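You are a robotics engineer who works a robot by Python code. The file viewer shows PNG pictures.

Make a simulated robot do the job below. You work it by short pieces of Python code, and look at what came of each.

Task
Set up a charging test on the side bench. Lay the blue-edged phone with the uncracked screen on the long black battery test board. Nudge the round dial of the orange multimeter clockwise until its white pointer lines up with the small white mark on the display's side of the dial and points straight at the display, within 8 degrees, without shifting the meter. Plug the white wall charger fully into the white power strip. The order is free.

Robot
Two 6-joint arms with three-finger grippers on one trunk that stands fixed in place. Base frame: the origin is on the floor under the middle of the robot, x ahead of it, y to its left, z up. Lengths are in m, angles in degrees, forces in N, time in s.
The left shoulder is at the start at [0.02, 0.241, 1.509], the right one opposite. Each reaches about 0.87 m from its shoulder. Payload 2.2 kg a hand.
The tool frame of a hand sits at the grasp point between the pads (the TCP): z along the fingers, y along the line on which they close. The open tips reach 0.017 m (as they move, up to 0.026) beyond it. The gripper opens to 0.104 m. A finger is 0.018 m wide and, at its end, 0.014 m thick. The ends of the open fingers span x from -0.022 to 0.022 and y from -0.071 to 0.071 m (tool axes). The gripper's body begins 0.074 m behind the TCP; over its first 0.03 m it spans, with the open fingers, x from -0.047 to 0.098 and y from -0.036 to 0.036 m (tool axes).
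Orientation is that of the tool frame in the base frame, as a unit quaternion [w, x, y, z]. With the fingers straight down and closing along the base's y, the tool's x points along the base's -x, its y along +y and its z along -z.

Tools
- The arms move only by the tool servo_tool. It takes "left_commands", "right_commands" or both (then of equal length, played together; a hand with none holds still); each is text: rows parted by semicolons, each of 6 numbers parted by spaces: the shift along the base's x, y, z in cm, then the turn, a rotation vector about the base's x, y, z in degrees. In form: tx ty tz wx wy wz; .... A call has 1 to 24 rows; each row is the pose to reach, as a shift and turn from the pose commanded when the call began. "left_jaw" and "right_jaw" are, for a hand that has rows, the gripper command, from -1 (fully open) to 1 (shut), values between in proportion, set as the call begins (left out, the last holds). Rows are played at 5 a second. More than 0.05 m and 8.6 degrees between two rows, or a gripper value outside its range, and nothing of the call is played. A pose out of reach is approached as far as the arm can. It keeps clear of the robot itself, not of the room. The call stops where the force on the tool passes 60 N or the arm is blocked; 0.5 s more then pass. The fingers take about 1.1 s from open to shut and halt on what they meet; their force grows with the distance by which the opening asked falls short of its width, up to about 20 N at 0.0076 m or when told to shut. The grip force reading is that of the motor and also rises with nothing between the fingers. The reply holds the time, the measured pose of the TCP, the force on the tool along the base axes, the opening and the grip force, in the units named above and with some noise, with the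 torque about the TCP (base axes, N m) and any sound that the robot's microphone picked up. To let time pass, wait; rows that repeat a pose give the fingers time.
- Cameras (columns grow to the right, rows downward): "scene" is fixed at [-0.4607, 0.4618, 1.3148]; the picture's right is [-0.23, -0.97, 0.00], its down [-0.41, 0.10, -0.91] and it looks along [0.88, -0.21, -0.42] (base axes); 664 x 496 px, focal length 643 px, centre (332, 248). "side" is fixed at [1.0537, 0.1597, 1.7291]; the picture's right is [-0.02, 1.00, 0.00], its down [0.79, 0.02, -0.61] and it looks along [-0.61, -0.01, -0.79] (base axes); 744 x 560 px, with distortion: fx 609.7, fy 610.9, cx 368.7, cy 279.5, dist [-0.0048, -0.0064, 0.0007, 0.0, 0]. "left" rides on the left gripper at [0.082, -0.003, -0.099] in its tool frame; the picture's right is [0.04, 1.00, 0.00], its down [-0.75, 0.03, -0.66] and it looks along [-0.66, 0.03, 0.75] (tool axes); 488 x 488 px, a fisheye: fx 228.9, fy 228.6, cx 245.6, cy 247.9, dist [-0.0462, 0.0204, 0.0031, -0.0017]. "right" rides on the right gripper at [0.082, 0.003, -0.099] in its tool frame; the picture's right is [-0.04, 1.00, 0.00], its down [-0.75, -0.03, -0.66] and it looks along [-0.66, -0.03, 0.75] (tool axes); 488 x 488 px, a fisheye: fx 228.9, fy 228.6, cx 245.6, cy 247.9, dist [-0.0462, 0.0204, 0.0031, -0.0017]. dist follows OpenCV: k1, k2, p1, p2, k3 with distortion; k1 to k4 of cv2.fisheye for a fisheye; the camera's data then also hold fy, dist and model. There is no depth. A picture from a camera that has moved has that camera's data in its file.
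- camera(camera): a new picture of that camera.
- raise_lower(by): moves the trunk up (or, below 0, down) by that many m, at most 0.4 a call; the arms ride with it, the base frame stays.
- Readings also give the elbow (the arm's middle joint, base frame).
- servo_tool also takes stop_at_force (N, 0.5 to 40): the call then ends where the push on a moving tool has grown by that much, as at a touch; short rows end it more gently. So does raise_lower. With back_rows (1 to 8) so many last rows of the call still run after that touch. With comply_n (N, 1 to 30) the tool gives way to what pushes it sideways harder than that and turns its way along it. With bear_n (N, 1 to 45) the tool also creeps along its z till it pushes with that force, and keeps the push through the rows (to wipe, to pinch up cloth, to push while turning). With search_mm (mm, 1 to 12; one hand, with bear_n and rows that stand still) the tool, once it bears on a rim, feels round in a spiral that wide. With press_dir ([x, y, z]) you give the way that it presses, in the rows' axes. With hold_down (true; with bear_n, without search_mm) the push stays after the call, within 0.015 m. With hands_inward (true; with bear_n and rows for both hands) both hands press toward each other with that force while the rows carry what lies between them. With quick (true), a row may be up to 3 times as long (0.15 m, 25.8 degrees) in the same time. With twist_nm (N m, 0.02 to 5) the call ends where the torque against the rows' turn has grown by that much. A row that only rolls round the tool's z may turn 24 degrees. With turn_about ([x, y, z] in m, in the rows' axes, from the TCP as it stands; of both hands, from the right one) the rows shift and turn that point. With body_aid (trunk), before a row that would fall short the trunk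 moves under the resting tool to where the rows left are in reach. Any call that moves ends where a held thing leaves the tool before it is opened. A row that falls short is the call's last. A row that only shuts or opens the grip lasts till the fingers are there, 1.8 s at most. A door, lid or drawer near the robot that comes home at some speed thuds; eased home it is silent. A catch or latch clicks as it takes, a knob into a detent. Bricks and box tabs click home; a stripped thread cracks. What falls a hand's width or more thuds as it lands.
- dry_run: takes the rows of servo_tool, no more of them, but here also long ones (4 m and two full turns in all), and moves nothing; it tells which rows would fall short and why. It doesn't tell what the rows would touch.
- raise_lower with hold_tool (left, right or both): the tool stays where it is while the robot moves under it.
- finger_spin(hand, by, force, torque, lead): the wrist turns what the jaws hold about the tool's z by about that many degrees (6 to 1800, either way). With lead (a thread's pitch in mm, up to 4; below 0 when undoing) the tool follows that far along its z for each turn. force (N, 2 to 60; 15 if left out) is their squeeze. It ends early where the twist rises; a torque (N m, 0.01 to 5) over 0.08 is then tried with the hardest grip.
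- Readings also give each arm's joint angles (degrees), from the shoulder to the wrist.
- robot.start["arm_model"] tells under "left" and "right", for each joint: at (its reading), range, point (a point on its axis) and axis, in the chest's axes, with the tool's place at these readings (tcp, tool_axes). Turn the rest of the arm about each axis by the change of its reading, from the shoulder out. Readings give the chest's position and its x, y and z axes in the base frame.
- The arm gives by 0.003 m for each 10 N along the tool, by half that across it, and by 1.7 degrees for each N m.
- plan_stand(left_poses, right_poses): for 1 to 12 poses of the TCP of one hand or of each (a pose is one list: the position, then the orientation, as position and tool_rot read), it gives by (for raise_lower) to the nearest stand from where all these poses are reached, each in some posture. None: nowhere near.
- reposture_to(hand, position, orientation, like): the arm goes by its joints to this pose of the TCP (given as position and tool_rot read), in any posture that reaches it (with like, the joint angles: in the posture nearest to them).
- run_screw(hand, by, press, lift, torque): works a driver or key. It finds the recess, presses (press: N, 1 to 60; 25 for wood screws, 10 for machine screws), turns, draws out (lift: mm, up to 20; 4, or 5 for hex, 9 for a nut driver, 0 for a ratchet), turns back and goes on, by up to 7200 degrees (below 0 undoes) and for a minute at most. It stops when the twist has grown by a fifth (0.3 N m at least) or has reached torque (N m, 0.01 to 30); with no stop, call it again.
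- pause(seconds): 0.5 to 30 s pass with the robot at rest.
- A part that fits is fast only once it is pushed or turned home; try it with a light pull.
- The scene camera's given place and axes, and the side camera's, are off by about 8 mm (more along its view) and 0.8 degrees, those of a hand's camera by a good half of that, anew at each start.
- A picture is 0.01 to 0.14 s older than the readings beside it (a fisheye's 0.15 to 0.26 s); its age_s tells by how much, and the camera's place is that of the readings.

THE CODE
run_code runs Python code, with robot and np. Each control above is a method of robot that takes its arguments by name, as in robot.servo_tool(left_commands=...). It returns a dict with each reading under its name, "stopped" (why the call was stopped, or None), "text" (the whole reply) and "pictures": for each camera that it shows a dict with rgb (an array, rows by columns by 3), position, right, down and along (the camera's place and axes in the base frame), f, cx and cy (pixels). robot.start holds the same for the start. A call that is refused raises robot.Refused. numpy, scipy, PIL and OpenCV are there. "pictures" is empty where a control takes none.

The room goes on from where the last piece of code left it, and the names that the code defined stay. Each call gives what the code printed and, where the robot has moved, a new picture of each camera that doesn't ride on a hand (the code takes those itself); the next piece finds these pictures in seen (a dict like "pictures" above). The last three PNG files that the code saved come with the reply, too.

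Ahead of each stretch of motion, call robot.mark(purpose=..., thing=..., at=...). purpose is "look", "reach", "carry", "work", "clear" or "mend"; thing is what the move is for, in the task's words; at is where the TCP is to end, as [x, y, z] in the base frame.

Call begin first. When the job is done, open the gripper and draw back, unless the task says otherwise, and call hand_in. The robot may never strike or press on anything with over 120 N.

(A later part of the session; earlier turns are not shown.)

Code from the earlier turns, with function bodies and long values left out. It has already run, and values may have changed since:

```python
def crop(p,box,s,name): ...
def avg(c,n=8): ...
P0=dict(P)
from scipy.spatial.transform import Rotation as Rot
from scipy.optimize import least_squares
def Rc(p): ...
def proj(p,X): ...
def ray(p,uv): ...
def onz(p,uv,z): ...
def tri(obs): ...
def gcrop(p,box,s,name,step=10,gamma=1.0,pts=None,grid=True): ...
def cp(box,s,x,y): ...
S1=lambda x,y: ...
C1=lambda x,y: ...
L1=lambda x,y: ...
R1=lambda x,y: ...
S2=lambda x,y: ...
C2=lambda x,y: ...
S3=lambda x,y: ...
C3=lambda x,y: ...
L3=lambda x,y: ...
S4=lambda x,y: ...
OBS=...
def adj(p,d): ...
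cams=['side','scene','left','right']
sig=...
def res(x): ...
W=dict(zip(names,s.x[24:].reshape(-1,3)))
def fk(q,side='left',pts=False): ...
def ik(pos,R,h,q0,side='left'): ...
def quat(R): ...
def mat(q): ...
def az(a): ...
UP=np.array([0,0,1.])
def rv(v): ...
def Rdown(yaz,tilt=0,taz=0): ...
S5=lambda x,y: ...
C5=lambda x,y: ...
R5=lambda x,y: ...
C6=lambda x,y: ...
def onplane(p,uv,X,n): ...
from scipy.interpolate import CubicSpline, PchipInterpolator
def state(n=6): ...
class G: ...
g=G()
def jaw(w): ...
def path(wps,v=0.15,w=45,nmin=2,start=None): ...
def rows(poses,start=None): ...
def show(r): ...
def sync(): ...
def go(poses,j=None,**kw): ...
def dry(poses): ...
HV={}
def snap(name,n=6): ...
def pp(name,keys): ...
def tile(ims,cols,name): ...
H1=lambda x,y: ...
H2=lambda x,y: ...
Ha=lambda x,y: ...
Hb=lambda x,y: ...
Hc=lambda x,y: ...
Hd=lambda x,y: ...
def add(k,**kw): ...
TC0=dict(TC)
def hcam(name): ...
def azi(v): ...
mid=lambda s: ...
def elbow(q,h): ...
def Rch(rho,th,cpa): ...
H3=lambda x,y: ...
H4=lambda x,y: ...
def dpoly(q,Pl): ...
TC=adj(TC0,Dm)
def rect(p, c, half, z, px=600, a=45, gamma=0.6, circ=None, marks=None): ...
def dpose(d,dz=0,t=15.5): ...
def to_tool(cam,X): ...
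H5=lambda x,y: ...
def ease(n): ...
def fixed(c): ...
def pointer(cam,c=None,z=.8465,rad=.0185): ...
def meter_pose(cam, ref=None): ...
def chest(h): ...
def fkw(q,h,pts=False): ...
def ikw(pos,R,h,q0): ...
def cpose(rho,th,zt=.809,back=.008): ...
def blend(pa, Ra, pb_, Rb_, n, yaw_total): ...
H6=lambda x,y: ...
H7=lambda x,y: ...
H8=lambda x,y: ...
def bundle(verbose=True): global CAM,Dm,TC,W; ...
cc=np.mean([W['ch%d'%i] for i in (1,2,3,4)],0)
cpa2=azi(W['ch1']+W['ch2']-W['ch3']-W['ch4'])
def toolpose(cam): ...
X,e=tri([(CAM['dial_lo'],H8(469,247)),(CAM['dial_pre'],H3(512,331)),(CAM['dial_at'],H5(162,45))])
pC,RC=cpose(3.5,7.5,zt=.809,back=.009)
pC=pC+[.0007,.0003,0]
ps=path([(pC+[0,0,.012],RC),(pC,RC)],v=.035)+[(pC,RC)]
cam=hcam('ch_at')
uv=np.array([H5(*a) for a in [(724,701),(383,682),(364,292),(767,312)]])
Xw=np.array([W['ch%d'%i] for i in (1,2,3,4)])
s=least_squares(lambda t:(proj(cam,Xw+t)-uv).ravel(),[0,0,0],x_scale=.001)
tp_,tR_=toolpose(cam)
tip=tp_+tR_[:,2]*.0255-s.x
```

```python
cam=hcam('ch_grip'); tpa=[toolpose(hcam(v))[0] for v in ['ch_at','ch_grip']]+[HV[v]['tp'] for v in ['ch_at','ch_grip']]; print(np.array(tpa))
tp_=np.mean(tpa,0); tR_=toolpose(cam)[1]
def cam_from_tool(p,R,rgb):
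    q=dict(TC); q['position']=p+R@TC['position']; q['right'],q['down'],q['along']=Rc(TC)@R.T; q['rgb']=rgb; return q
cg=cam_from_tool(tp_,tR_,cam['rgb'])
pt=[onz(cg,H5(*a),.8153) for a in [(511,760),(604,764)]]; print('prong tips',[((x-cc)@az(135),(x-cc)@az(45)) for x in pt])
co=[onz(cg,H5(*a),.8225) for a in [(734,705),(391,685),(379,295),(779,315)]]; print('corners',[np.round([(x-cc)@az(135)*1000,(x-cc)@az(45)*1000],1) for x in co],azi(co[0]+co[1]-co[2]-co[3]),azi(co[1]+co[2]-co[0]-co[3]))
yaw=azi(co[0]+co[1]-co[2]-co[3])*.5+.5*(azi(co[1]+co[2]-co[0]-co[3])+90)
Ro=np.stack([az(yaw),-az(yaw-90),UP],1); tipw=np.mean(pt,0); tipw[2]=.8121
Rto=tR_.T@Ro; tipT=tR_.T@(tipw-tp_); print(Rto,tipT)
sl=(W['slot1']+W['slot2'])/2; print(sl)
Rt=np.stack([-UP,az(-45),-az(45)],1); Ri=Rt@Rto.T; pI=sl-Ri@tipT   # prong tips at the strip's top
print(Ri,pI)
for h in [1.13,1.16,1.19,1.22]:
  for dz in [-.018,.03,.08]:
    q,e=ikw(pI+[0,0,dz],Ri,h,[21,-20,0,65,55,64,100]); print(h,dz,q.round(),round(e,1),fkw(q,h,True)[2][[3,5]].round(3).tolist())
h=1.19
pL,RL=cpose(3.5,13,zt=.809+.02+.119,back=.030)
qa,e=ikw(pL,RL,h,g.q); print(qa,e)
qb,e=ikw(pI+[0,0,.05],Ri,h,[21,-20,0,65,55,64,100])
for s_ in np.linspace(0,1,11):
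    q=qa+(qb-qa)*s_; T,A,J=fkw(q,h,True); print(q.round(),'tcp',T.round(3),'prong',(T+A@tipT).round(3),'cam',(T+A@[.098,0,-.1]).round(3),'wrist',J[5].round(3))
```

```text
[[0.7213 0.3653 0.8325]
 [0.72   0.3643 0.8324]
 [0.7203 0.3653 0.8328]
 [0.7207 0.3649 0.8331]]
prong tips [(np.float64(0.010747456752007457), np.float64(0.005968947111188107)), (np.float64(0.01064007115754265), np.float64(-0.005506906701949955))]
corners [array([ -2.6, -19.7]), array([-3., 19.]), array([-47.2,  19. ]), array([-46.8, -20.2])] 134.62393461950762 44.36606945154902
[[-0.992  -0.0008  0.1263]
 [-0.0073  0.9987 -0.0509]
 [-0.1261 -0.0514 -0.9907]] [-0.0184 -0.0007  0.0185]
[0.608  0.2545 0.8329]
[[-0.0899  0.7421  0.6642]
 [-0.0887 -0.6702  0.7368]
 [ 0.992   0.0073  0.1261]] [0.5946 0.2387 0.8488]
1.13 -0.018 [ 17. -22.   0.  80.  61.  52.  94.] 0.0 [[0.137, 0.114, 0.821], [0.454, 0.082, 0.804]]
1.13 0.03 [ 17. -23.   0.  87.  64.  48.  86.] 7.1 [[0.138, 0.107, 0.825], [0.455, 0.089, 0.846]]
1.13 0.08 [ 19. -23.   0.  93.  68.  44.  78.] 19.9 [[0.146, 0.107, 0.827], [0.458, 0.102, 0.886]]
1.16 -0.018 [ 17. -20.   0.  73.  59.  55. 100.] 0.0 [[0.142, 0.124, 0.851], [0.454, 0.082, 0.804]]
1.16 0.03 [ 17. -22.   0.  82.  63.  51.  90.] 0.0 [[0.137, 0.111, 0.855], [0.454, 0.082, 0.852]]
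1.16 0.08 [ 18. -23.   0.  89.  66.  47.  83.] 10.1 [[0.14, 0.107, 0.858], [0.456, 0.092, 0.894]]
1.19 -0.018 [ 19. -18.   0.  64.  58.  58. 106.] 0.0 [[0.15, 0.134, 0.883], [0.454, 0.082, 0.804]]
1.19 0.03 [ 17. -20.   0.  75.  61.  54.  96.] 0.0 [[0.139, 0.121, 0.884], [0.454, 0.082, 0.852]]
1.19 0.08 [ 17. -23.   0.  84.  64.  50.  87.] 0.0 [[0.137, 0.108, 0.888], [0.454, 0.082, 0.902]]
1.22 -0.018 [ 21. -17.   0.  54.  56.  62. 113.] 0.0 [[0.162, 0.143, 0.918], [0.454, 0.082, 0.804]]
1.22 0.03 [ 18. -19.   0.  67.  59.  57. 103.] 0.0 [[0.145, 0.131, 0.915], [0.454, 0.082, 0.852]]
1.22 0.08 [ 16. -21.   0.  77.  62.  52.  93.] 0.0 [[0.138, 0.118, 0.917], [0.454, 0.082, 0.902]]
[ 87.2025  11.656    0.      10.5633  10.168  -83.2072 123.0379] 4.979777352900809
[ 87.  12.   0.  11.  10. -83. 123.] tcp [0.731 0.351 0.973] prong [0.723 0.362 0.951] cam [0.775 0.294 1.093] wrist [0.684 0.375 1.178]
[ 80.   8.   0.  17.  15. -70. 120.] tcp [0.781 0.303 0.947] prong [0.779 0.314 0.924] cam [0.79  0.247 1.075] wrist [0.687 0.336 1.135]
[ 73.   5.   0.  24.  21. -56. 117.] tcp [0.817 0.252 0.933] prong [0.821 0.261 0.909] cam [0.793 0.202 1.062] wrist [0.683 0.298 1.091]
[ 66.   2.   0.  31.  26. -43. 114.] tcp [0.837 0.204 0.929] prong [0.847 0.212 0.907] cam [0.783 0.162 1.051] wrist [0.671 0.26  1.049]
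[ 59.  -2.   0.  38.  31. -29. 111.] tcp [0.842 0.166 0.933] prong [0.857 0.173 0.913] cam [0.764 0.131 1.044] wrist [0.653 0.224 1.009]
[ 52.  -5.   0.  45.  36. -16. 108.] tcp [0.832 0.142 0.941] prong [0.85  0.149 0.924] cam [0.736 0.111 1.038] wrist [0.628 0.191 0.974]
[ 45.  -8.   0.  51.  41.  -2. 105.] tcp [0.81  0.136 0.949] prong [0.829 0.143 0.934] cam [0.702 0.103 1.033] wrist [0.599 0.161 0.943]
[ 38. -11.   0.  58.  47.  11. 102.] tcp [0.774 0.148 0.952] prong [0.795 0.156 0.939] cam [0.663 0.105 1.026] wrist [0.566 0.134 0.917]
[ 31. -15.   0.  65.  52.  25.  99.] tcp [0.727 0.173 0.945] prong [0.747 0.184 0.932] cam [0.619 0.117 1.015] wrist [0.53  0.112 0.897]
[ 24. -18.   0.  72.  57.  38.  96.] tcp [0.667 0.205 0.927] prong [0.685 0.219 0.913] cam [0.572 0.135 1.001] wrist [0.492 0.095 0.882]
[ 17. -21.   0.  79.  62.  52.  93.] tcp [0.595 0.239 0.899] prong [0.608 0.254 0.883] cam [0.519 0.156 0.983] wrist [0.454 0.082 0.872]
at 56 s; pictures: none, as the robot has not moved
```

```python
H9=lambda x,y:cp((130,130),5,x,y)
pt=[onz(cg,H9(*a),.8153) for a in [(511,760),(604,764)]]; print('prong tips',[((x-cc)@az(135),(x-cc)@az(45)) for x in pt])
co=[onz(cg,H9(*a),.8225) for a in [(734,705),(391,685),(379,295),(779,315)]]; print('corners',[np.round([(x-cc)@az(135)*1000,(x-cc)@az(45)*1000],1) for x in co],azi(co[0]+co[1]-co[2]-co[3]),azi(co[1]+co[2]-co[0]-co[3]))
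yaw=azi(co[0]+co[1]-co[2]-co[3])*.5+.5*(azi(co[1]+co[2]-co[0]-co[3])+90)
Ro=np.stack([az(yaw),-az(yaw-90),UP],1); tipw=np.mean(pt,0); tipw[2]=.8121
Rto=tR_.T@Ro; tipT=tR_.T@(tipw-tp_); print(Rto,tipT)
Ri=Rt@Rto.T; pI=sl-Ri@tipT
print(Ri,pI)
for h in [1.16,1.19,1.22,1.25]:
  for dz in [-.018,.03,.06]:
    q,e=ikw(pI+[0,0,dz],Ri,h,[21,-20,0,65,55,64,100]); print(h,dz,q.round(),round(e,1),fkw(q,h,True)[2][[3,5]].round(3).tolist())
h=1.21
for pL,RL in [([.66,.35,.96],Rdown(225,13,-25)),([.63,.33,.96],Rdown(225,20,0))]:
    qa,e=ikw(pL,RL,h,g.q); print(qa,e)
    qb,e=ikw(pI+[0,0,.04],Ri,h,[21,-20,0,65,55,64,100])
    for s_ in np.linspace(0,1,9):
        q=qa+(qb-qa)*s_; T,A,J=fkw(q,h,True); print(q.round(),'tcp',T.round(3),'prong',(T+A@tipT).round(3),'cam',(T+A@[.098,0,-.1]).round(3),'wrist',J[5].round(3))
# the post and rail
print('post',[onz(CAM['scene'],C5(*a),z).round(3) for z in (.80,.82) for a in [(141,727),(198,742),(236,724)]])
print('rail', [onplane(CAM['side'],uv,[.74,.05,0],az(-45)).round(3) for uv in [(252,379),(348,478)]])
```

```text
prong tips [(np.float64(0.04387553137813229), np.float64(0.0059862281469152566)), (np.float64(0.04366027863423093), np.float64(-0.007080994980757204))]
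corners [array([ 26.1, -22.9]), array([25.8, 20.7]), array([-25.7,  19.5]), array([-25.5, -22.2])] 134.69414160047654 44.694983949895004
[[-0.992   0.0026  0.1263]
 [-0.0038  0.9987 -0.0509]
 [-0.1263 -0.0509 -0.9907]] [-0.0512  0.0001  0.0143]
[[-0.0874  0.7421  0.6645]
 [-0.0911 -0.6702  0.7365]
 [ 0.992   0.0038  0.1263]] [0.5939 0.2394 0.8818]
1.16 -0.018 [ 17. -22.   0.  80.  62.  52.  93.] 0.0 [[0.137, 0.115, 0.853], [0.453, 0.083, 0.837]]
1.16 0.03 [ 17. -23.   0.  87.  65.  48.  85.] 5.4 [[0.138, 0.107, 0.857], [0.454, 0.088, 0.88]]
1.16 0.06 [ 18. -23.   0.  90.  67.  46.  80.] 13.2 [[0.142, 0.107, 0.858], [0.456, 0.096, 0.904]]
1.19 -0.018 [ 17. -20.   0.  72.  60.  55.  99.] 0.0 [[0.141, 0.126, 0.882], [0.453, 0.083, 0.837]]
1.19 0.03 [ 16. -22.   0.  81.  63.  51.  90.] 0.0 [[0.136, 0.113, 0.886], [0.453, 0.083, 0.885]]
1.19 0.06 [ 17. -23.   0.  86.  65.  49.  84.] 2.9 [[0.137, 0.107, 0.889], [0.454, 0.086, 0.913]]
1.22 -0.018 [ 18. -18.   0.  64.  58.  58. 105.] 0.0 [[0.149, 0.135, 0.914], [0.453, 0.083, 0.837]]
1.22 0.03 [ 16. -20.   0.  74.  61.  54.  96.] 0.0 [[0.139, 0.123, 0.915], [0.453, 0.083, 0.885]]
1.22 0.06 [ 16. -22.   0.  80.  63.  51.  90.] 0.0 [[0.136, 0.115, 0.918], [0.453, 0.083, 0.915]]
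1.25 -0.018 [ 20. -17.   0.  54.  57.  62. 112.] 0.0 [[0.162, 0.144, 0.95], [0.453, 0.083, 0.837]]
1.25 0.03 [ 17. -19.   0.  67.  59.  57. 102.] 0.0 [[0.145, 0.132, 0.946], [0.453, 0.083, 0.885]]
1.25 0.06 [ 16. -20.   0.  73.  62.  54.  96.] 0.0 [[0.139, 0.125, 0.947], [0.453, 0.083, 0.915]]
[  58.6782   14.1785    0.       60.3138   16.0924 -105.9242  129.8617] 8.722712138571618e-12
[  59.   14.    0.   60.   16. -106.  130.] tcp [0.66 0.35 0.96] prong [0.628 0.384 0.935] cam [0.707 0.291 1.078] wrist [0.617 0.37  1.167]
[ 53.  10.   0.  63.  22. -86. 125.] tcp [0.713 0.281 0.938] prong [0.694 0.316 0.902] cam [0.714 0.231 1.069] wrist [0.613 0.329 1.119]
[ 48.   5.   0.  65.  28. -66. 120.] tcp [0.748 0.216 0.938] prong [0.744 0.246 0.895] cam [0.707 0.181 1.067] wrist [0.603 0.288 1.075]
[ 43.   1.   0.  67.  34. -47. 116.] tcp [0.765 0.166 0.953] prong [0.773 0.191 0.907] cam [0.69  0.147 1.069] wrist [0.587 0.249 1.033]
[ 37.  -4.   0.  69.  39. -27. 111.] tcp [0.766 0.142 0.974] prong [0.783 0.162 0.928] cam [0.665 0.128 1.071] wrist [0.566 0.211 0.996]
[ 32.  -8.   0.  72.  45.  -7. 106.] tcp [0.75  0.145 0.99 ] prong [0.772 0.162 0.944] cam [0.635 0.124 1.067] wrist [0.542 0.176 0.963]
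[ 27. -12.   0.  74.  51.  13. 101.] tcp [0.717 0.171 0.988] prong [0.741 0.187 0.943] cam [0.601 0.131 1.055] wrist [0.514 0.142 0.935]
[ 22. -17.   0.  76.  57.  32.  97.] tcp [0.666 0.207 0.965] prong [0.687 0.223 0.919] cam [0.563 0.144 1.035] wrist [0.484 0.111 0.913]
[ 16. -21.   0.  79.  63.  52.  92.] tcp [0.594 0.239 0.922] prong [0.608 0.254 0.873] cam [0.519 0.157 1.006] wrist [0.453 0.083 0.895]
[  46.9711   12.3784    0.       82.5888   11.787  -107.2185  133.3472] 2.542423744509794e-13
[  47.   12.    0.   83.   12. -107.  133.] tcp [0.63 0.33 0.96] prong [0.601 0.366 0.934] cam [0.661 0.261 1.078] wrist [0.557 0.33  1.159]
[ 43.   8.   0.  82.  18. -87. 128.] tcp [0.68  0.264 0.948] prong [0.665 0.3   0.912] cam [0.665 0.207 1.075] wrist [0.558 0.3   1.118]
[ 39.   4.   0.  82.  24. -67. 123.] tcp [0.713 0.202 0.955] prong [0.713 0.234 0.913] cam [0.659 0.165 1.079] wrist [0.553 0.27  1.077]
[ 35.  -0.   0.  81.  31. -48. 118.] tcp [0.73  0.159 0.975] prong [0.742 0.183 0.93 ] cam [0.645 0.138 1.084] wrist [0.545 0.239 1.039]
[ 32.  -4.   0.  81.  37. -28. 113.] tcp [0.733 0.141 0.998] prong [0.754 0.16  0.953] cam [0.626 0.127 1.086] wrist [0.532 0.208 1.004]
[ 28.  -9.   0.  80.  44.  -8. 107.] tcp [0.723 0.149 1.01 ] prong [0.748 0.165 0.967] cam [0.604 0.127 1.081] wrist [0.516 0.177 0.971]
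[ 24. -13.   0.  80.  50.  12. 102.] tcp [0.698 0.177 1.003] prong [0.724 0.192 0.96 ] cam [0.58  0.136 1.066] wrist [0.498 0.145 0.942]
[ 20. -17.   0.  79.  56.  32.  97.] tcp [0.656 0.212 0.973] prong [0.678 0.228 0.927] cam [0.552 0.147 1.04 ] wrist [0.476 0.114 0.917]
[ 16. -21.   0.  79.  63.  52.  92.] tcp [0.594 0.239 0.922] prong [0.608 0.254 0.873] cam [0.519 0.157 1.006] wrist [0.453 0.083 0.895]
post [array([0.759, 0.06 , 0.8  ]), array([0.729, 0.034, 0.8  ]), array([0.751, 0.002, 0.8  ]), array([0.712, 0.075, 0.82 ]), array([0.683, 0.05 , 0.82 ]), array([0.704, 0.02 , 0.82 ])]
rail [array([0.711, 0.021, 1.102]), array([0.827, 0.137, 1.111])]
at 56 s; pictures: none, as the robot has not moved
```

```python
off=np.array([.0007,.0003,0])
ps=[]
for b,u,th,rho in [(1,3,7.5,3.5),(6,6,9,3.5),(13,9,11,3.5),(18,15,13,4),(20,25,15.5,6),(20,35,18,8.5),(18,42,19,10)]:
    p,R=cpose(rho,th,zt=.809+u/1000,back=.009+b/1000); ps.append((p+off,R))
print([ikw(p,R,g.h,g.q)[0][3].round() for p,R in ps], ikw(ps[-1][0]+[0,0,.135],ps[-1][1],g.h+.135,g.q))
dry(ps)
robot.mark(purpose='carry',thing='white wall charger to the white power strip',at=(pI+[0,0,.006]).tolist())
r=go(ps)
snap('ch_up')
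gcrop(HV['ch_up'],(130,130,380,350),5,'a.png',step=20,gamma=.8,grid=False)
print(meter_pose(fixed('side')))
```

```text
[np.float64(32.0), np.float64(33.0), np.float64(33.0), np.float64(36.0), np.float64(44.0), np.float64(51.0), np.float64(55.0)] (array([ 72.3825,  13.1733,   0.    ,  41.5531,  15.0124, -92.7121, 124.9289]), np.float64(7.776479069800826e-13))
every row is in reach
stopped: None t 57.7 pos [0.7262, 0.3526, 0.8739] err mm [-2.8 -1.2 -0.8] deg [-0.23  0.33  0.27]
 F [-0.9, 0.1, -0.1] M [-0.04, -0.02, -0.02] gap 0.0432 grip 19.4 q [71.2, 14.5, 0.0, 56.1, 17.5, -100.4, 127.8] h 1.0711
  > left joints allow a turn about the tool's z of: [300.0, -40.0]
[ 0.87  0.18 -0.05]
at 58 s; pictures: scene, side, a.png
```

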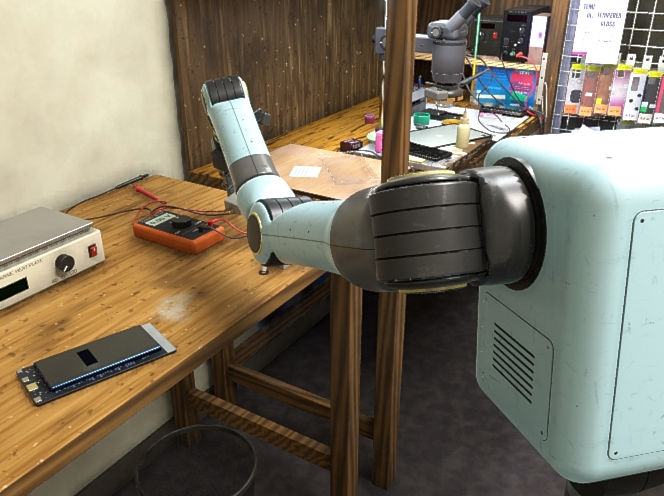

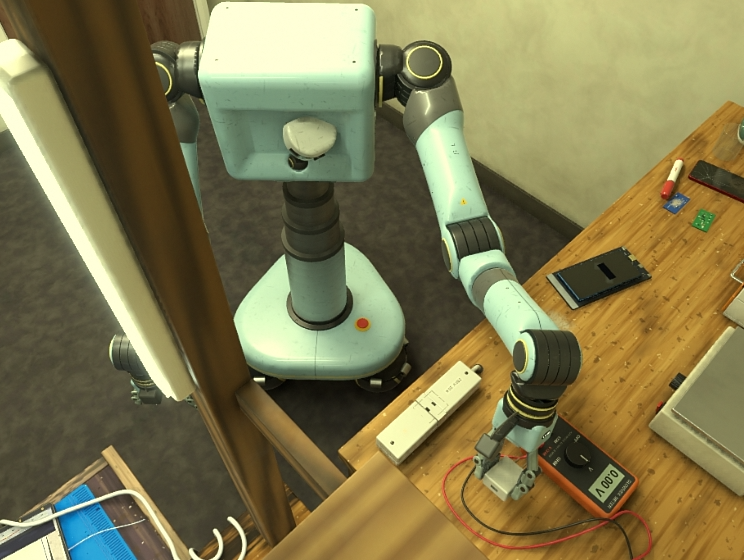

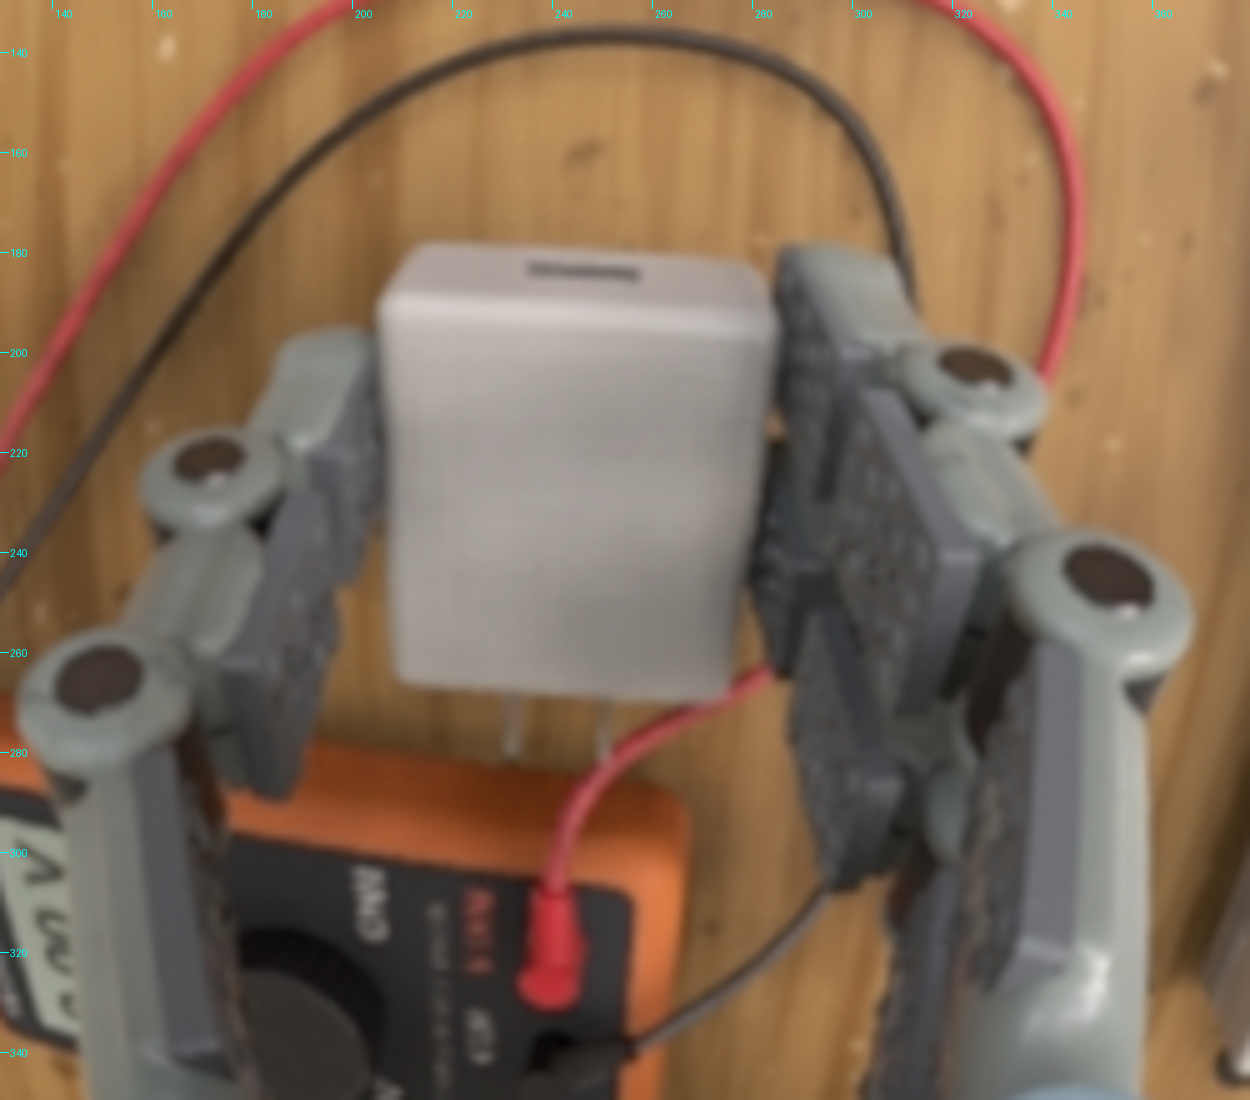

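```python
r=robot.raise_lower(by=0.135); g.p=g.p+[0,0,.135]; show(r); print(r['right_position'],r['chest position'],r['chest axes'])
CH=(np.array(r['chest position']),np.array(r['chest axes']).T)
chest0=chest
def chest(h): return CH
g.p=g.p+[-.0015,-.0003,-.0008]
print('fk err',fkw(g.q,g.h)[0]-g.mp)
qa,e=ikw(g.p,g.R,g.h,g.q); qb,e=ikw(pI+[0,0,.025],Ri,g.h,[21,-20,0,65,55,64,100])
qv=np.array([27,0,0,86,42,-8,107.])
cs=CubicSpline([0,.58,1],[qa,qv,qb],bc_type='natural')
def even(n):
    s=np.arange(1,n+1)/n; return 0.6*s+0.4*(3*s**2-2*s**3)
ps=[]; prev=(g.p,g.R)
for s_ in even(23):
    q=cs(s_); T,A,J=fkw(q,g.h,True); u,_,vt=np.linalg.svd(A); A=u@vt; ps.append((T,A))
    print(q.round(),'tcp',T.round(3),'prong',(T+A@tipT).round(3),'wrist',J[5].round(3),'elb',J[3].round(2),'step %.3f %.1f'%(np.linalg.norm(T-prev[0]),np.degrees(Rot.from_matrix(A@prev[1].T).magnitude()))); prev=(T,A)
ps[-1]=(pI+[0,0,.025],Ri); ps.append(ps[-1])
dry(ps)
```

```text
stopped: None t 59.8 pos [0.7275, 0.3527, 1.0063] err mm [-1.5 -1.1 -3.4] deg [-0.29  0.48  0.25]
 F [1.0, 0.0, -1.4] M [-0.01, -0.02, 0.01] gap 0.0432 grip 19.7 q [71.8, 13.3, 0.0, 43.6, 15.5, -94.1, 125.5] h 1.2063
[0.5021, -0.241, 0.7633] [0.0154, -0.0001, 1.2063] [[0.9984, 0.0, -0.057], [0.0, 1.0, -0.0001], [0.057, 0.0001, 0.9984]]
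fk err [-0.0002 -0.0006  0.001 ]
[ 69.  13.   0.  47.  17. -90. 124.] tcp [0.739 0.345 1.002] prong [0.715 0.38  0.97 ] wrist [0.65  0.371 1.193] elb [0.35 0.32 1.1 ] step 0.016 4.8
[ 66.  12.   0.  50.  18. -85. 123.] tcp [0.75  0.335 0.995] prong [0.73  0.371 0.961] wrist [0.645 0.364 1.177] elb [0.35 0.31 1.08] step 0.017 5.4
[ 63.  12.   0.  54.  20. -80. 122.] tcp [0.761 0.323 0.99 ] prong [0.745 0.359 0.954] wrist [0.639 0.355 1.16 ] elb [0.34 0.31 1.06] step 0.017 6.0
[ 59.  11.   0.  58.  22. -74. 121.] tcp [0.769 0.31  0.986] prong [0.758 0.345 0.949] wrist [0.63  0.346 1.142] elb [0.33 0.31 1.04] step 0.016 6.5
[ 55.  11.   0.  62.  24. -67. 120.] tcp [0.775 0.295 0.985] prong [0.77  0.33  0.946] wrist [0.62  0.336 1.123] elb [0.32 0.3  1.02] step 0.016 6.8
[ 51.  10.   0.  66.  26. -61. 118.] tcp [0.778 0.279 0.986] prong [0.778 0.314 0.946] wrist [0.608 0.325 1.104] elb [0.31 0.3  1.  ] step 0.016 7.1
[ 48.   9.   0.  70.  28. -54. 117.] tcp [0.778 0.264 0.99 ] prong [0.783 0.298 0.95 ] wrist [0.595 0.314 1.085] elb [0.29 0.29 0.98] step 0.016 7.3
[ 44.   8.   0.  73.  30. -46. 115.] tcp [0.773 0.25  0.997] prong [0.783 0.282 0.956] wrist [0.58  0.303 1.066] elb [0.28 0.29 0.97] step 0.016 7.3
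[ 40.   7.   0.  77.  32. -39. 114.] tcp [0.765 0.238 1.005] prong [0.78  0.269 0.964] wrist [0.565 0.291 1.048] elb [0.26 0.28 0.95] step 0.017 7.4
[ 36.   5.   0.  80.  35. -31. 112.] tcp [0.755 0.228 1.013] prong [0.774 0.258 0.973] wrist [0.55 0.28 1.03] elb [0.25 0.27 0.94] step 0.017 7.3
[ 33.   4.   0.  83.  37. -24. 110.] tcp [0.742 0.222 1.022] prong [0.764 0.25  0.982] wrist [0.535 0.267 1.014] elb [0.23 0.26 0.92] step 0.016 7.2
[ 30.   2.   0.  85.  40. -16. 109.] tcp [0.729 0.22  1.028] prong [0.753 0.246 0.989] wrist [0.522 0.255 0.998] elb [0.22 0.25 0.91] step 0.015 7.1
[ 27.   0.   0.  86.  42.  -8. 107.] tcp [0.715 0.221 1.032] prong [0.742 0.246 0.994] wrist [0.51  0.241 0.982] elb [0.2  0.24 0.9 ] step 0.014 7.0
[ 25.  -2.   0.  87.  44.  -1. 105.] tcp [0.702 0.224 1.032] prong [0.73  0.248 0.994] wrist [0.5   0.227 0.968] elb [0.19 0.23 0.9 ] step 0.013 6.9
[ 23.  -4.   0.  87.  47.   6. 104.] tcp [0.69  0.23  1.028] prong [0.718 0.252 0.989] wrist [0.492 0.212 0.954] elb [0.18 0.22 0.89] step 0.014 6.8
[ 22.  -7.   0.  86.  49.  14. 102.] tcp [0.678 0.235 1.019] prong [0.706 0.257 0.979] wrist [0.485 0.196 0.94 ] elb [0.17 0.2  0.89] step 0.016 6.7
[ 20.  -9.   0.  85.  51.  20. 101.] tcp [0.667 0.24  1.007] prong [0.693 0.262 0.966] wrist [0.479 0.179 0.928] elb [0.16 0.19 0.89] step 0.018 6.6
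[ 19. -11.   0.  84.  53.  27.  99.] tcp [0.655 0.244 0.991] prong [0.68  0.265 0.949] wrist [0.474 0.162 0.917] elb [0.16 0.17 0.89] step 0.020 6.4
[ 19. -13.   0.  83.  55.  33.  98.] tcp [0.643 0.247 0.974] prong [0.666 0.266 0.93 ] wrist [0.47  0.144 0.907] elb [0.15 0.16 0.89] step 0.021 6.2
[ 18. -16.   0.  81.  57.  39.  97.] tcp [0.631 0.247 0.956] prong [0.651 0.265 0.911] wrist [0.465 0.128 0.898] elb [0.15 0.15 0.89] step 0.022 5.8
[ 17. -18.   0.  80.  59.  44.  96.] tcp [0.618 0.246 0.938] prong [0.637 0.263 0.892] wrist [0.461 0.111 0.891] elb [0.14 0.14 0.9 ] step 0.022 5.4
[ 17. -19.   0.  79.  60.  48.  95.] tcp [0.606 0.243 0.922] prong [0.622 0.259 0.874] wrist [0.457 0.096 0.885] elb [0.14 0.13 0.9 ] step 0.021 4.9
[ 16. -21.   0.  78.  62.  52.  94.] tcp [0.594 0.239 0.907] prong [0.608 0.254 0.858] wrist [0.453 0.083 0.88 ] elb [0.14 0.12 0.9 ] step 0.019 4.4
left hand would fall short: row 18, 19, 20, 21, 22, 23, 24 (row 18: the arm would meet the robot's body; short by 0.019 m and 6.0 degrees; the last pose is in reach with the trunk moved by 0.15 m; with body_aid the robot looks for a place from which the rows are in reach)
at 60 s; pictures: scene, side
```

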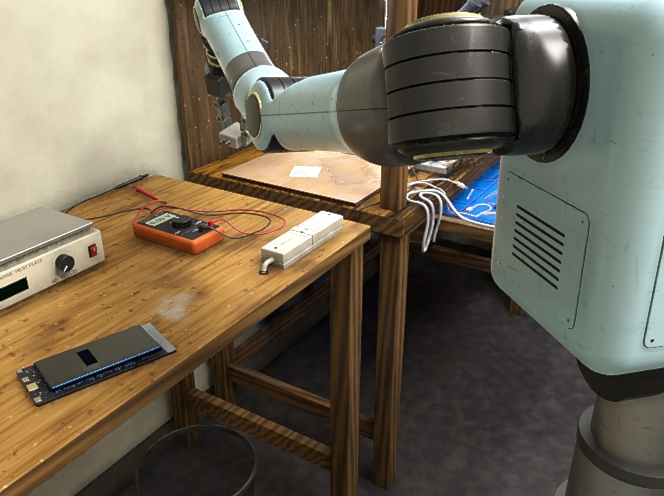

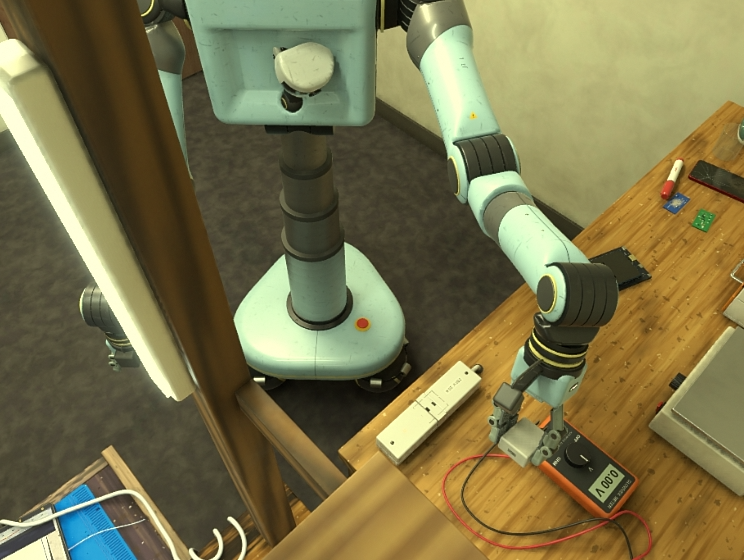

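```python
def orth(A): u,_,vt=np.linalg.svd(A); return u@vt
flip=[ps[i] for i in (3,7,10,12,14,15)]
def probe(q):
    q1=cs(even(23)[15]); mids=[]
    qm=q.copy(); qm[1]=-4
    for qq in [q1*.5+qm*.5,qm,q*.5+qm*.5,q]:
        T,A=fkw(qq,g.h); mids.append((T,orth(A)))
    return robot.dry_run(left_commands=rows(flip+mids))['text']
for vo in [.40,.415,.43,.44,.45,.46,.47,.474]:
    wz=pI[2]-.212*Ri[2,2]
    q,e=ik(pI,Ri,wz+vo,[30,-15,0,45,55,64,110]); print(vo,'h',round(wz+vo,3),q.round(1),round(e,1),probe(q)[:150])
for dz in [.025,.01,0,-.01,-.02]:
    print(dz,robot.plan_stand(left_poses=[list(pI+[0,0,dz])+quat(Ri)])['text'])
print(robot.plan_stand(left_poses=[list(pI+[0,0,dz])+quat(Ri) for dz in (.005,-.02)])['text'])
```

```text
0.4 h 1.255 [ 19.2 -16.8   0.   56.4  57.5  60.5 109.7] 0.0 left hand would fall short: row 5, 6, 7, 8, 9, 10 (row 5: the arm can't take that pose from this posture; short by 0.012 m and 6.0 degrees; no clear p
0.415 h 1.27 [ 20.5 -16.2   0.   51.8  56.6  62.3 113. ] 0.0 left hand would fall short: row 5, 6, 7, 8, 9, 10 (row 5: the arm can't take that pose from this posture; short by 0.012 m and 6.0 degrees; the last p
0.43 h 1.285 [ 22.1 -15.6   0.   46.5  55.8  64.4 116.5] 0.0 left hand would fall short: row 5, 6, 7, 8, 9, 10 (row 5: the arm can't take that pose from this posture; short by 0.012 m and 6.0 degrees; no clear p
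0.44 h 1.295 [ 23.5 -15.2   0.   42.4  55.3  65.9 119. ] 0.0 left hand would fall short: row 5, 6, 7, 8, 9, 10 (row 5: the arm can't take that pose from this posture; short by 0.012 m and 6.0 degrees; no clear p
0.45 h 1.305 [ 25.2 -14.9   0.   37.7  54.8  67.7 121.7] 0.0 left hand would fall short: row 5, 6, 7, 8, 9, 10 (row 5: the arm can't take that pose from this posture; short by 0.012 m and 6.0 degrees; no clear p
0.46 h 1.315 [ 27.5 -14.5   0.   31.8  54.3  69.8 124.9] 0.0 left hand would fall short: row 5, 6, 7, 8, 9, 10 (row 5: the arm can't take that pose from this posture; short by 0.012 m and 6.0 degrees; no clear p
0.47 h 1.325 [ 31.  -14.1   0.   23.6  53.9  72.7 129. ] 0.0 left hand would fall short: row 5, 6, 7, 8, 9, 10 (row 5: the arm can't take that pose from this posture; short by 0.012 m and 6.0 degrees; no clear p
0.474 h 1.329 [ 33.5 -13.9   0.   18.1  53.8  74.5 131.6] 0.0 left hand would fall short: row 5, 6, 7, 8, 9, 10 (row 5: the arm can't take that pose from this posture; short by 0.012 m and 6.0 degrees; another po
0.025 by: None
0.01 by: None
0 by: None
-0.01 by: None
-0.02 by: None
by: None
at 60 s; pictures: scene, side
```

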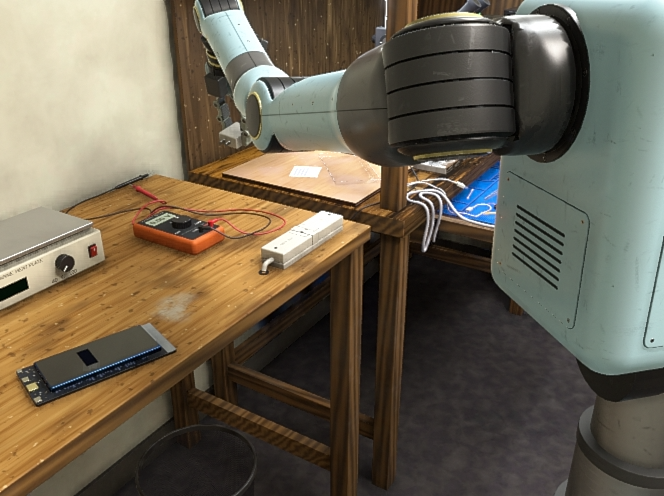

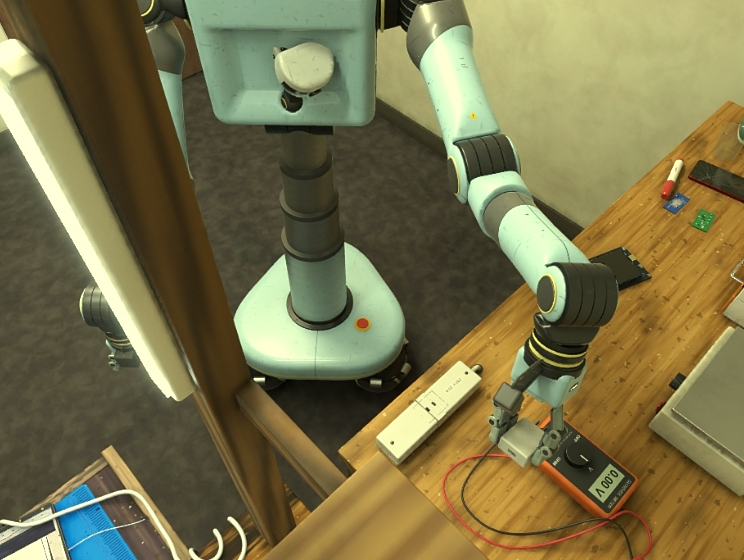

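```python
import re
def P_(q):
    T,A=fkw(np.array(q,float),g.h); return T,orth(A)
def limit(q1,q4):
    q2s=np.arange(-5,-23.1,-1.0)
    lead=[P_(qa*(1-s)+s*np.array([q1,-3,0,q4,15,-70,125])) for s in (.25,.5,.75,1)]
    t=robot.dry_run(left_commands=rows(lead+[P_([q1,q2,0,q4,15,-70,125]) for q2 in q2s]))['text']
    m=re.search(r'\(row (\d+): ([^;]*); ([^;]*)',t)
    return (q2s[int(m.group(1))-5] if int(m.group(1))>=5 else 'lead',m.group(2),m.group(3)) if m else t
for q1,q4 in [(17,75),(22,46),(25,38),(28,31),(31,24),(34,18),(40,30),(50,30),(60,30),(75,30),(90,30)]:
    print(q1,q4,limit(q1,q4))
```

```text
17 75 (np.float64(-9.0), "the arm would meet the robot's body", 'short by 0.006 m and 1.0 degrees')
22 46 (np.float64(-10.0), "the arm would meet the robot's body", 'short by 0.004 m and 0.0 degrees')
25 38 (np.float64(-11.0), "the arm would meet the robot's body", 'short by 0.004 m and 0.0 degrees')
28 31 (np.float64(-12.0), "the arm would meet the robot's body", 'short by 0.006 m and 0.0 degrees')
31 24 (np.float64(-13.0), "the arm would meet the robot's body", 'short by 0.009 m and 1.0 degrees')
34 18 (np.float64(-16.0), "the arm would meet the robot's body", 'short by 0.013 m and 1.0 degrees')
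40 30 (np.float64(-16.0), "the arm would meet the robot's body", 'short by 0.015 m and 1.0 degrees')
50 30 (np.float64(-18.0), "the arm would meet the robot's body", 'short by 0.012 m and 1.0 degrees')
60 30 (np.float64(-20.0), "the arm would meet the robot's body", 'short by 0.014 m and 1.0 degrees')
75 30 (np.float64(-21.0), "the arm would meet the robot's body", 'short by 0.005 m and 0.0 degrees')
90 30 (np.float64(-22.0), "the arm would meet the robot's body", 'short by 0.011 m and 1.0 degrees')
at 60 s; pictures: scene, side
```

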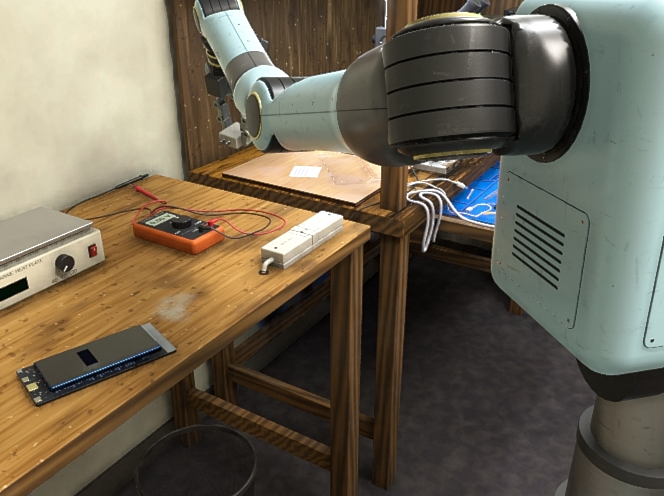

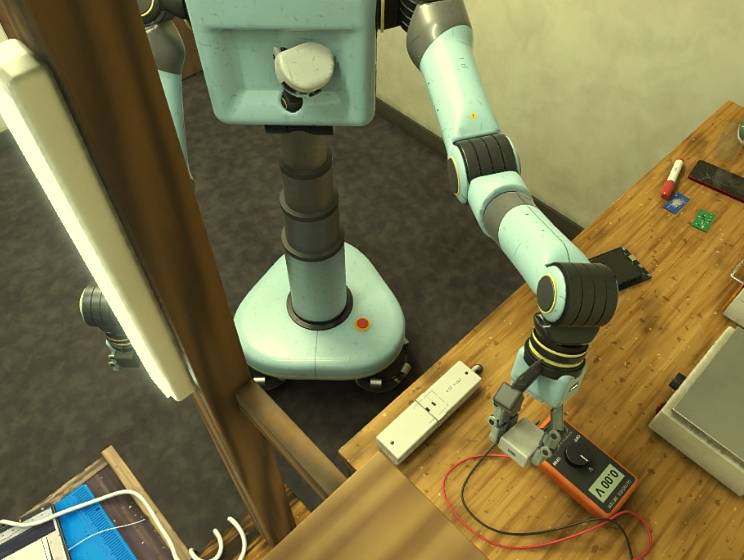

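```python
hs=[1.0713,1.1188,1.2063,1.37,1.55]
fb=PchipInterpolator(hs,[8.55,6.34,3.27,0,0]); fx=PchipInterpolator(hs,[.0392,.0285,.0154,0,0])
def chest(h): return np.array([float(fx(h)),0,h]),rv([0,float(fb(h)),0])
ZS=.8329
ctr=sl+.060*az(135)-.009*az(45); ctr[2]=ZS+.0111
Rl=np.stack([az(-45),-az(-135),UP],1); print(np.linalg.det(Rl))
tipL=ctr+.0435*az(-45)
Rs=Rl@Rto.T; pS=tipL-Rs@tipT; print('set down',pS,Rs)
def regr(al,back=.004):
    R=Rdown(225,al,-45); tip=ctr+back*az(135)+[0,0,.0005]; return tip-R[:,2]*.0235,R
lim=lambda q1:np.interp(q1,[17,22,25,28,31,34,50],[-8,-9,-10,-11,-12,-14,-17])
for al in [55,60,65]:
  pG,RG=regr(al); Rto2=RG.T@Rl; tipT2=RG.T@(tipL-pG)
  Rt2=np.stack([-UP,az(-45),-az(45)],1); Ri2=Rt2@Rto2.T; pI2=sl-Ri2@tipT2
  print('alpha',al,'ins z',Ri2[:,2],'y',azi(Ri2[:,1]),pI2,'body low',(pG+RG@[-.047,0,-.074]).round(3),'cam low at home',(pI2+Ri2@[.098,0,-.074]-[0,0,.018]).round(3))
  for h in [1.206,1.25,1.30,1.35]:
    o=[]
    for nm,p,R,qs in [('now',g.p,g.R,g.q),('set+4',pS+[0,0,.04],Rs,[50,5,0,70,5,-100,-45]),('set',pS,Rs,[50,5,0,70,5,-100,-45]),('regr',pG,RG,[20,25,0,90,60,-50,110]),('ins+3',pI2+[0,0,.03],Ri2,[35,-7,0,80,-20,-80,50]),('ins-2',pI2-[0,0,.02],Ri2,[35,-7,0,80,-20,-80,50])]:
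        q,e=ikw(p,R,h,qs); o.append('%s %s e%.0f%s'%(nm,np.delete(q,2).round().astype(int).tolist(),e,'' if q[1]>lim(q[0]) else ' BODY'))
    print(' ',h,' | '.join(o))
```

```text
1.0
set down [0.5558 0.2949 0.8646] [[-0.6996  0.7035 -0.1253]
 [ 0.7033  0.7089  0.0533]
 [ 0.1263 -0.0509 -0.9907]]
alpha 55 ins z [ 0.4056  0.4056 -0.8192] y 135.0 [0.5981 0.2446 0.8996] body low [0.481 0.369 0.862] cam low at home [0.511 0.158 0.886]
  1.206 now [71, 13, 45, 15, -94, 125] e0 | set+4 [43, 6, 80, 2, -115, -48] e50 | set [42, 6, 75, 1, -115, -48] e29 | regr [11, 34, 97, 72, -62, 134] e0 | ins+3 [36, -14, 94, -38, -99, 34] e0 | ins-2 [32, -13, 91, -37, -92, 38] e0 BODY
  1.25 now [68, 13, 40, 16, -88, 124] e0 | set+4 [43, 5, 72, 1, -115, -48] e23 | set [42, 5, 68, 0, -115, -48] e0 | regr [10, 30, 90, 72, -61, 126] e0 | ins+3 [32, -13, 90, -37, -93, 38] e0 BODY | ins-2 [29, -12, 85, -36, -86, 42] e0 BODY
  1.3 now [67, 13, 31, 15, -79, 122] e0 | set+4 [41, 5, 65, 0, -112, -48] e0 | set [40, 5, 59, 0, -106, -48] e0 | regr [10, 26, 80, 73, -58, 117] e0 | ins+3 [28, -12, 84, -36, -86, 43] e0 BODY | ins-2 [27, -11, 77, -35, -79, 47] e0 BODY
  1.35 now [72, 12, 11, 15, -64, 118] e1 | set+4 [40, 4, 56, 0, -104, -48] e0 | set [41, 4, 48, 0, -96, -48] e0 | regr [12, 23, 70, 75, -56, 107] e0 | ins+3 [26, -11, 76, -35, -79, 47] e0 BODY | ins-2 [26, -10, 68, -36, -72, 52] e0
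alpha 60 ins z [ 0.3536  0.3536 -0.866 ] y 135.0 [0.5993 0.2458 0.9007] body low [0.48  0.37  0.853] cam low at home [0.513 0.16  0.898]
  1.206 now [71, 13, 45, 15, -94, 125] e0 | set+4 [43, 6, 80, 2, -115, -48] e50 | set [42, 6, 75, 1, -115, -48] e29 | regr [9, 35, 95, 79, -57, 129] e0 | ins+3 [38, -11, 92, -33, -104, 35] e0 | ins-2 [34, -11, 89, -31, -97, 38] e0
  1.25 now [68, 13, 40, 16, -88, 124] e0 | set+4 [43, 5, 72, 1, -115, -48] e23 | set [42, 5, 68, 0, -115, -48] e0 | regr [9, 31, 88, 79, -56, 121] e0 | ins+3 [34, -10, 88, -31, -98, 38] e0 | ins-2 [31, -10, 84, -31, -91, 42] e0
  1.3 now [67, 13, 31, 15, -79, 122] e0 | set+4 [41, 5, 65, 0, -112, -48] e0 | set [40, 5, 59, 0, -106, -48] e0 | regr [9, 27, 78, 81, -55, 110] e0 | ins+3 [31, -10, 82, -30, -90, 42] e0 | ins-2 [29, -9, 76, -30, -83, 46] e0
  1.35 now [72, 12, 11, 15, -64, 118] e1 | set+4 [40, 4, 56, 0, -104, -48] e0 | set [41, 4, 48, 0, -96, -48] e0 | regr [11, 23, 66, 84, -54, 99] e0 | ins+3 [29, -9, 75, -30, -83, 46] e0 | ins-2 [28, -8, 67, -30, -75, 50] e0
alpha 65 ins z [ 0.2988  0.2988 -0.9063] y 135.0 [0.6006 0.2471 0.9017] body low [0.48  0.37  0.843] cam low at home [0.516 0.162 0.909]
  1.206 now [71, 13, 45, 15, -94, 125] e0 | set+4 [43, 6, 80, 2, -115, -48] e50 | set [42, 6, 75, 1, -115, -48] e29 | regr [8, 35, 94, 86, -53, 122] e0 | ins+3 [41, -9, 90, -27, -108, 36] e0 | ins-2 [37, -8, 87, -26, -102, 39] e0
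  1.25 now [68, 13, 40, 16, -88, 124] e0 | set+4 [43, 5, 72, 1, -115, -48] e23 | set [42, 5, 68, 0, -115, -48] e0 | regr [8, 31, 86, 87, -53, 113] e0 | ins+3 [37, -8, 86, -26, -102, 39] e0 | ins-2 [34, -8, 81, -25, -95, 42] e0
  1.3 now [67, 13, 31, 15, -79, 122] e0 | set+4 [41, 5, 65, 0, -112, -48] e0 | set [40, 5, 59, 0, -106, -48] e0 | regr [9, 27, 75, 89, -53, 103] e0 | ins+3 [34, -8, 80, -25, -95, 42] e0 | ins-2 [31, -7, 74, -24, -87, 45] e0
  1.35 now [72, 12, 11, 15, -64, 118] e1 | set+4 [40, 4, 56, 0, -104, -48] e0 | set [41, 4, 48, 0, -96, -48] e0 | regr [11, 23, 63, 92, -53, 91] e0 | ins+3 [31, -7, 73, -24, -87, 45] e0 | ins-2 [31, -7, 65, -24, -79, 49] e0
at 60 s; pictures: none, as the robot has not moved
```

```python
robot.mark(purpose='carry',thing='white wall charger onto the top of the power strip, to grip it from its back end',at=pS.tolist())
r=robot.raise_lower(by=0.11,hold_tool='left'); show(r); print(r['chest position'],r['chest axes'])
if np.linalg.norm(g.mp-g.p)>.004: sync()
def split(R):
    z=R[:,2]; ax=np.cross(-UP,z); s_=np.linalg.norm(ax); v=ax/s_*np.degrees(np.arctan2(s_,-z[2])); return v,azi((rv(v).T@R)[:,1])
def trap(n):
    w=np.ones(n); w[0]=w[-1]=.5; w[1]=w[-2]=.85; return np.cumsum(w)/w.sum()
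def turnpath(Ra,Rb_,yaw_total,ss,lean=lambda s:s):
    va,ya=split(Ra); vb,yb=split(Rb_); yb=ya+((yb-ya-yaw_total+180)%360-180)+yaw_total
    return [rv(va+(vb-va)*lean(s))@Rdown(ya+(yb-ya)*s) for s in ss]
ss=trap(24); tgt=pS+[0,0,.016]
ps=[(g.p+(tgt-g.p)*np.array([np.sin(s*np.pi/2),np.sin(s*np.pi/2),s]),R) for s,R in zip(ss,turnpath(g.R,Rs,-180,ss))]
def audit(ps):
    q=g.q; prev=(g.p,g.R); o=[]
    for p,R in ps:
        q,e=ikw(p,R,g.h,q); o.append(np.r_[np.delete(q,2),e,np.linalg.norm(p-prev[0])*1000,np.degrees(Rot.from_matrix(R@prev[1].T).magnitude())]); prev=(p,R)
    o=np.array(o); print('min',o.min(0).round(1)); print('max',o.max(0).round(1)); return o
audit(ps); t=robot.dry_run(left_commands=rows(ps))['text']; print(t)
if t.startswith('every row'):
    r=go(ps); snap('set_hi')
    gcrop(HV['set_hi'],(90,70,410,370),4,'a.png',step=20,gamma=1.1,grid=False,pts=proj(hcam('set_hi'),[W[k] for k in ['slot1','slot2','screwA','screwB','st1','st2','st3','st4']]))
    gcrop(avg('side'),(390,310,520,440),8,'b.png',gamma=1,grid=False)
```

```text
stopped: None t 62.1 pos [0.7284, 0.353, 1.0072] err mm [ 0.9 -0.5 -1.7] deg [-0.18  0.43  0.27]
 F [-0.2, 0.3, 0.6] M [0.0, -0.02, -0.03] gap 0.0432 grip 20.0 q [67.1, 12.4, 0.0, 28.6, 15.7, -76.9, 121.9] h 1.3161
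[0.0062, 0.0007, 1.3161] [[0.9998, 0.0, -0.0183], [0.0, 1.0, -0.0001], [0.0183, 0.0001, 0.9998]]
min [  38.7    4.6   31.4    0.1 -106.6  -48.1    0.     2.8    4. ]
max [ 65.   12.3  67.8  15.3 -78.2 118.4   0.   13.7   8. ]
every row is in reach
stopped: None t 67.3 pos [0.5566, 0.2944, 0.8797] err mm [ 0.8 -0.5 -0.9] deg [ 0.34 -0.17 -0.07]
 F [0.5, -0.4, -0.5] M [0.03, 0.01, -0.01] gap 0.0432 grip 19.9 q [40.3, 4.4, 0.0, 59.7, -0.3, -105.9, -48.0] h 1.3162
  > left joints allow a turn about the tool's z of: [120.0, -220.0]
at 67 s; pictures: scene, side, a.png, b.png
```

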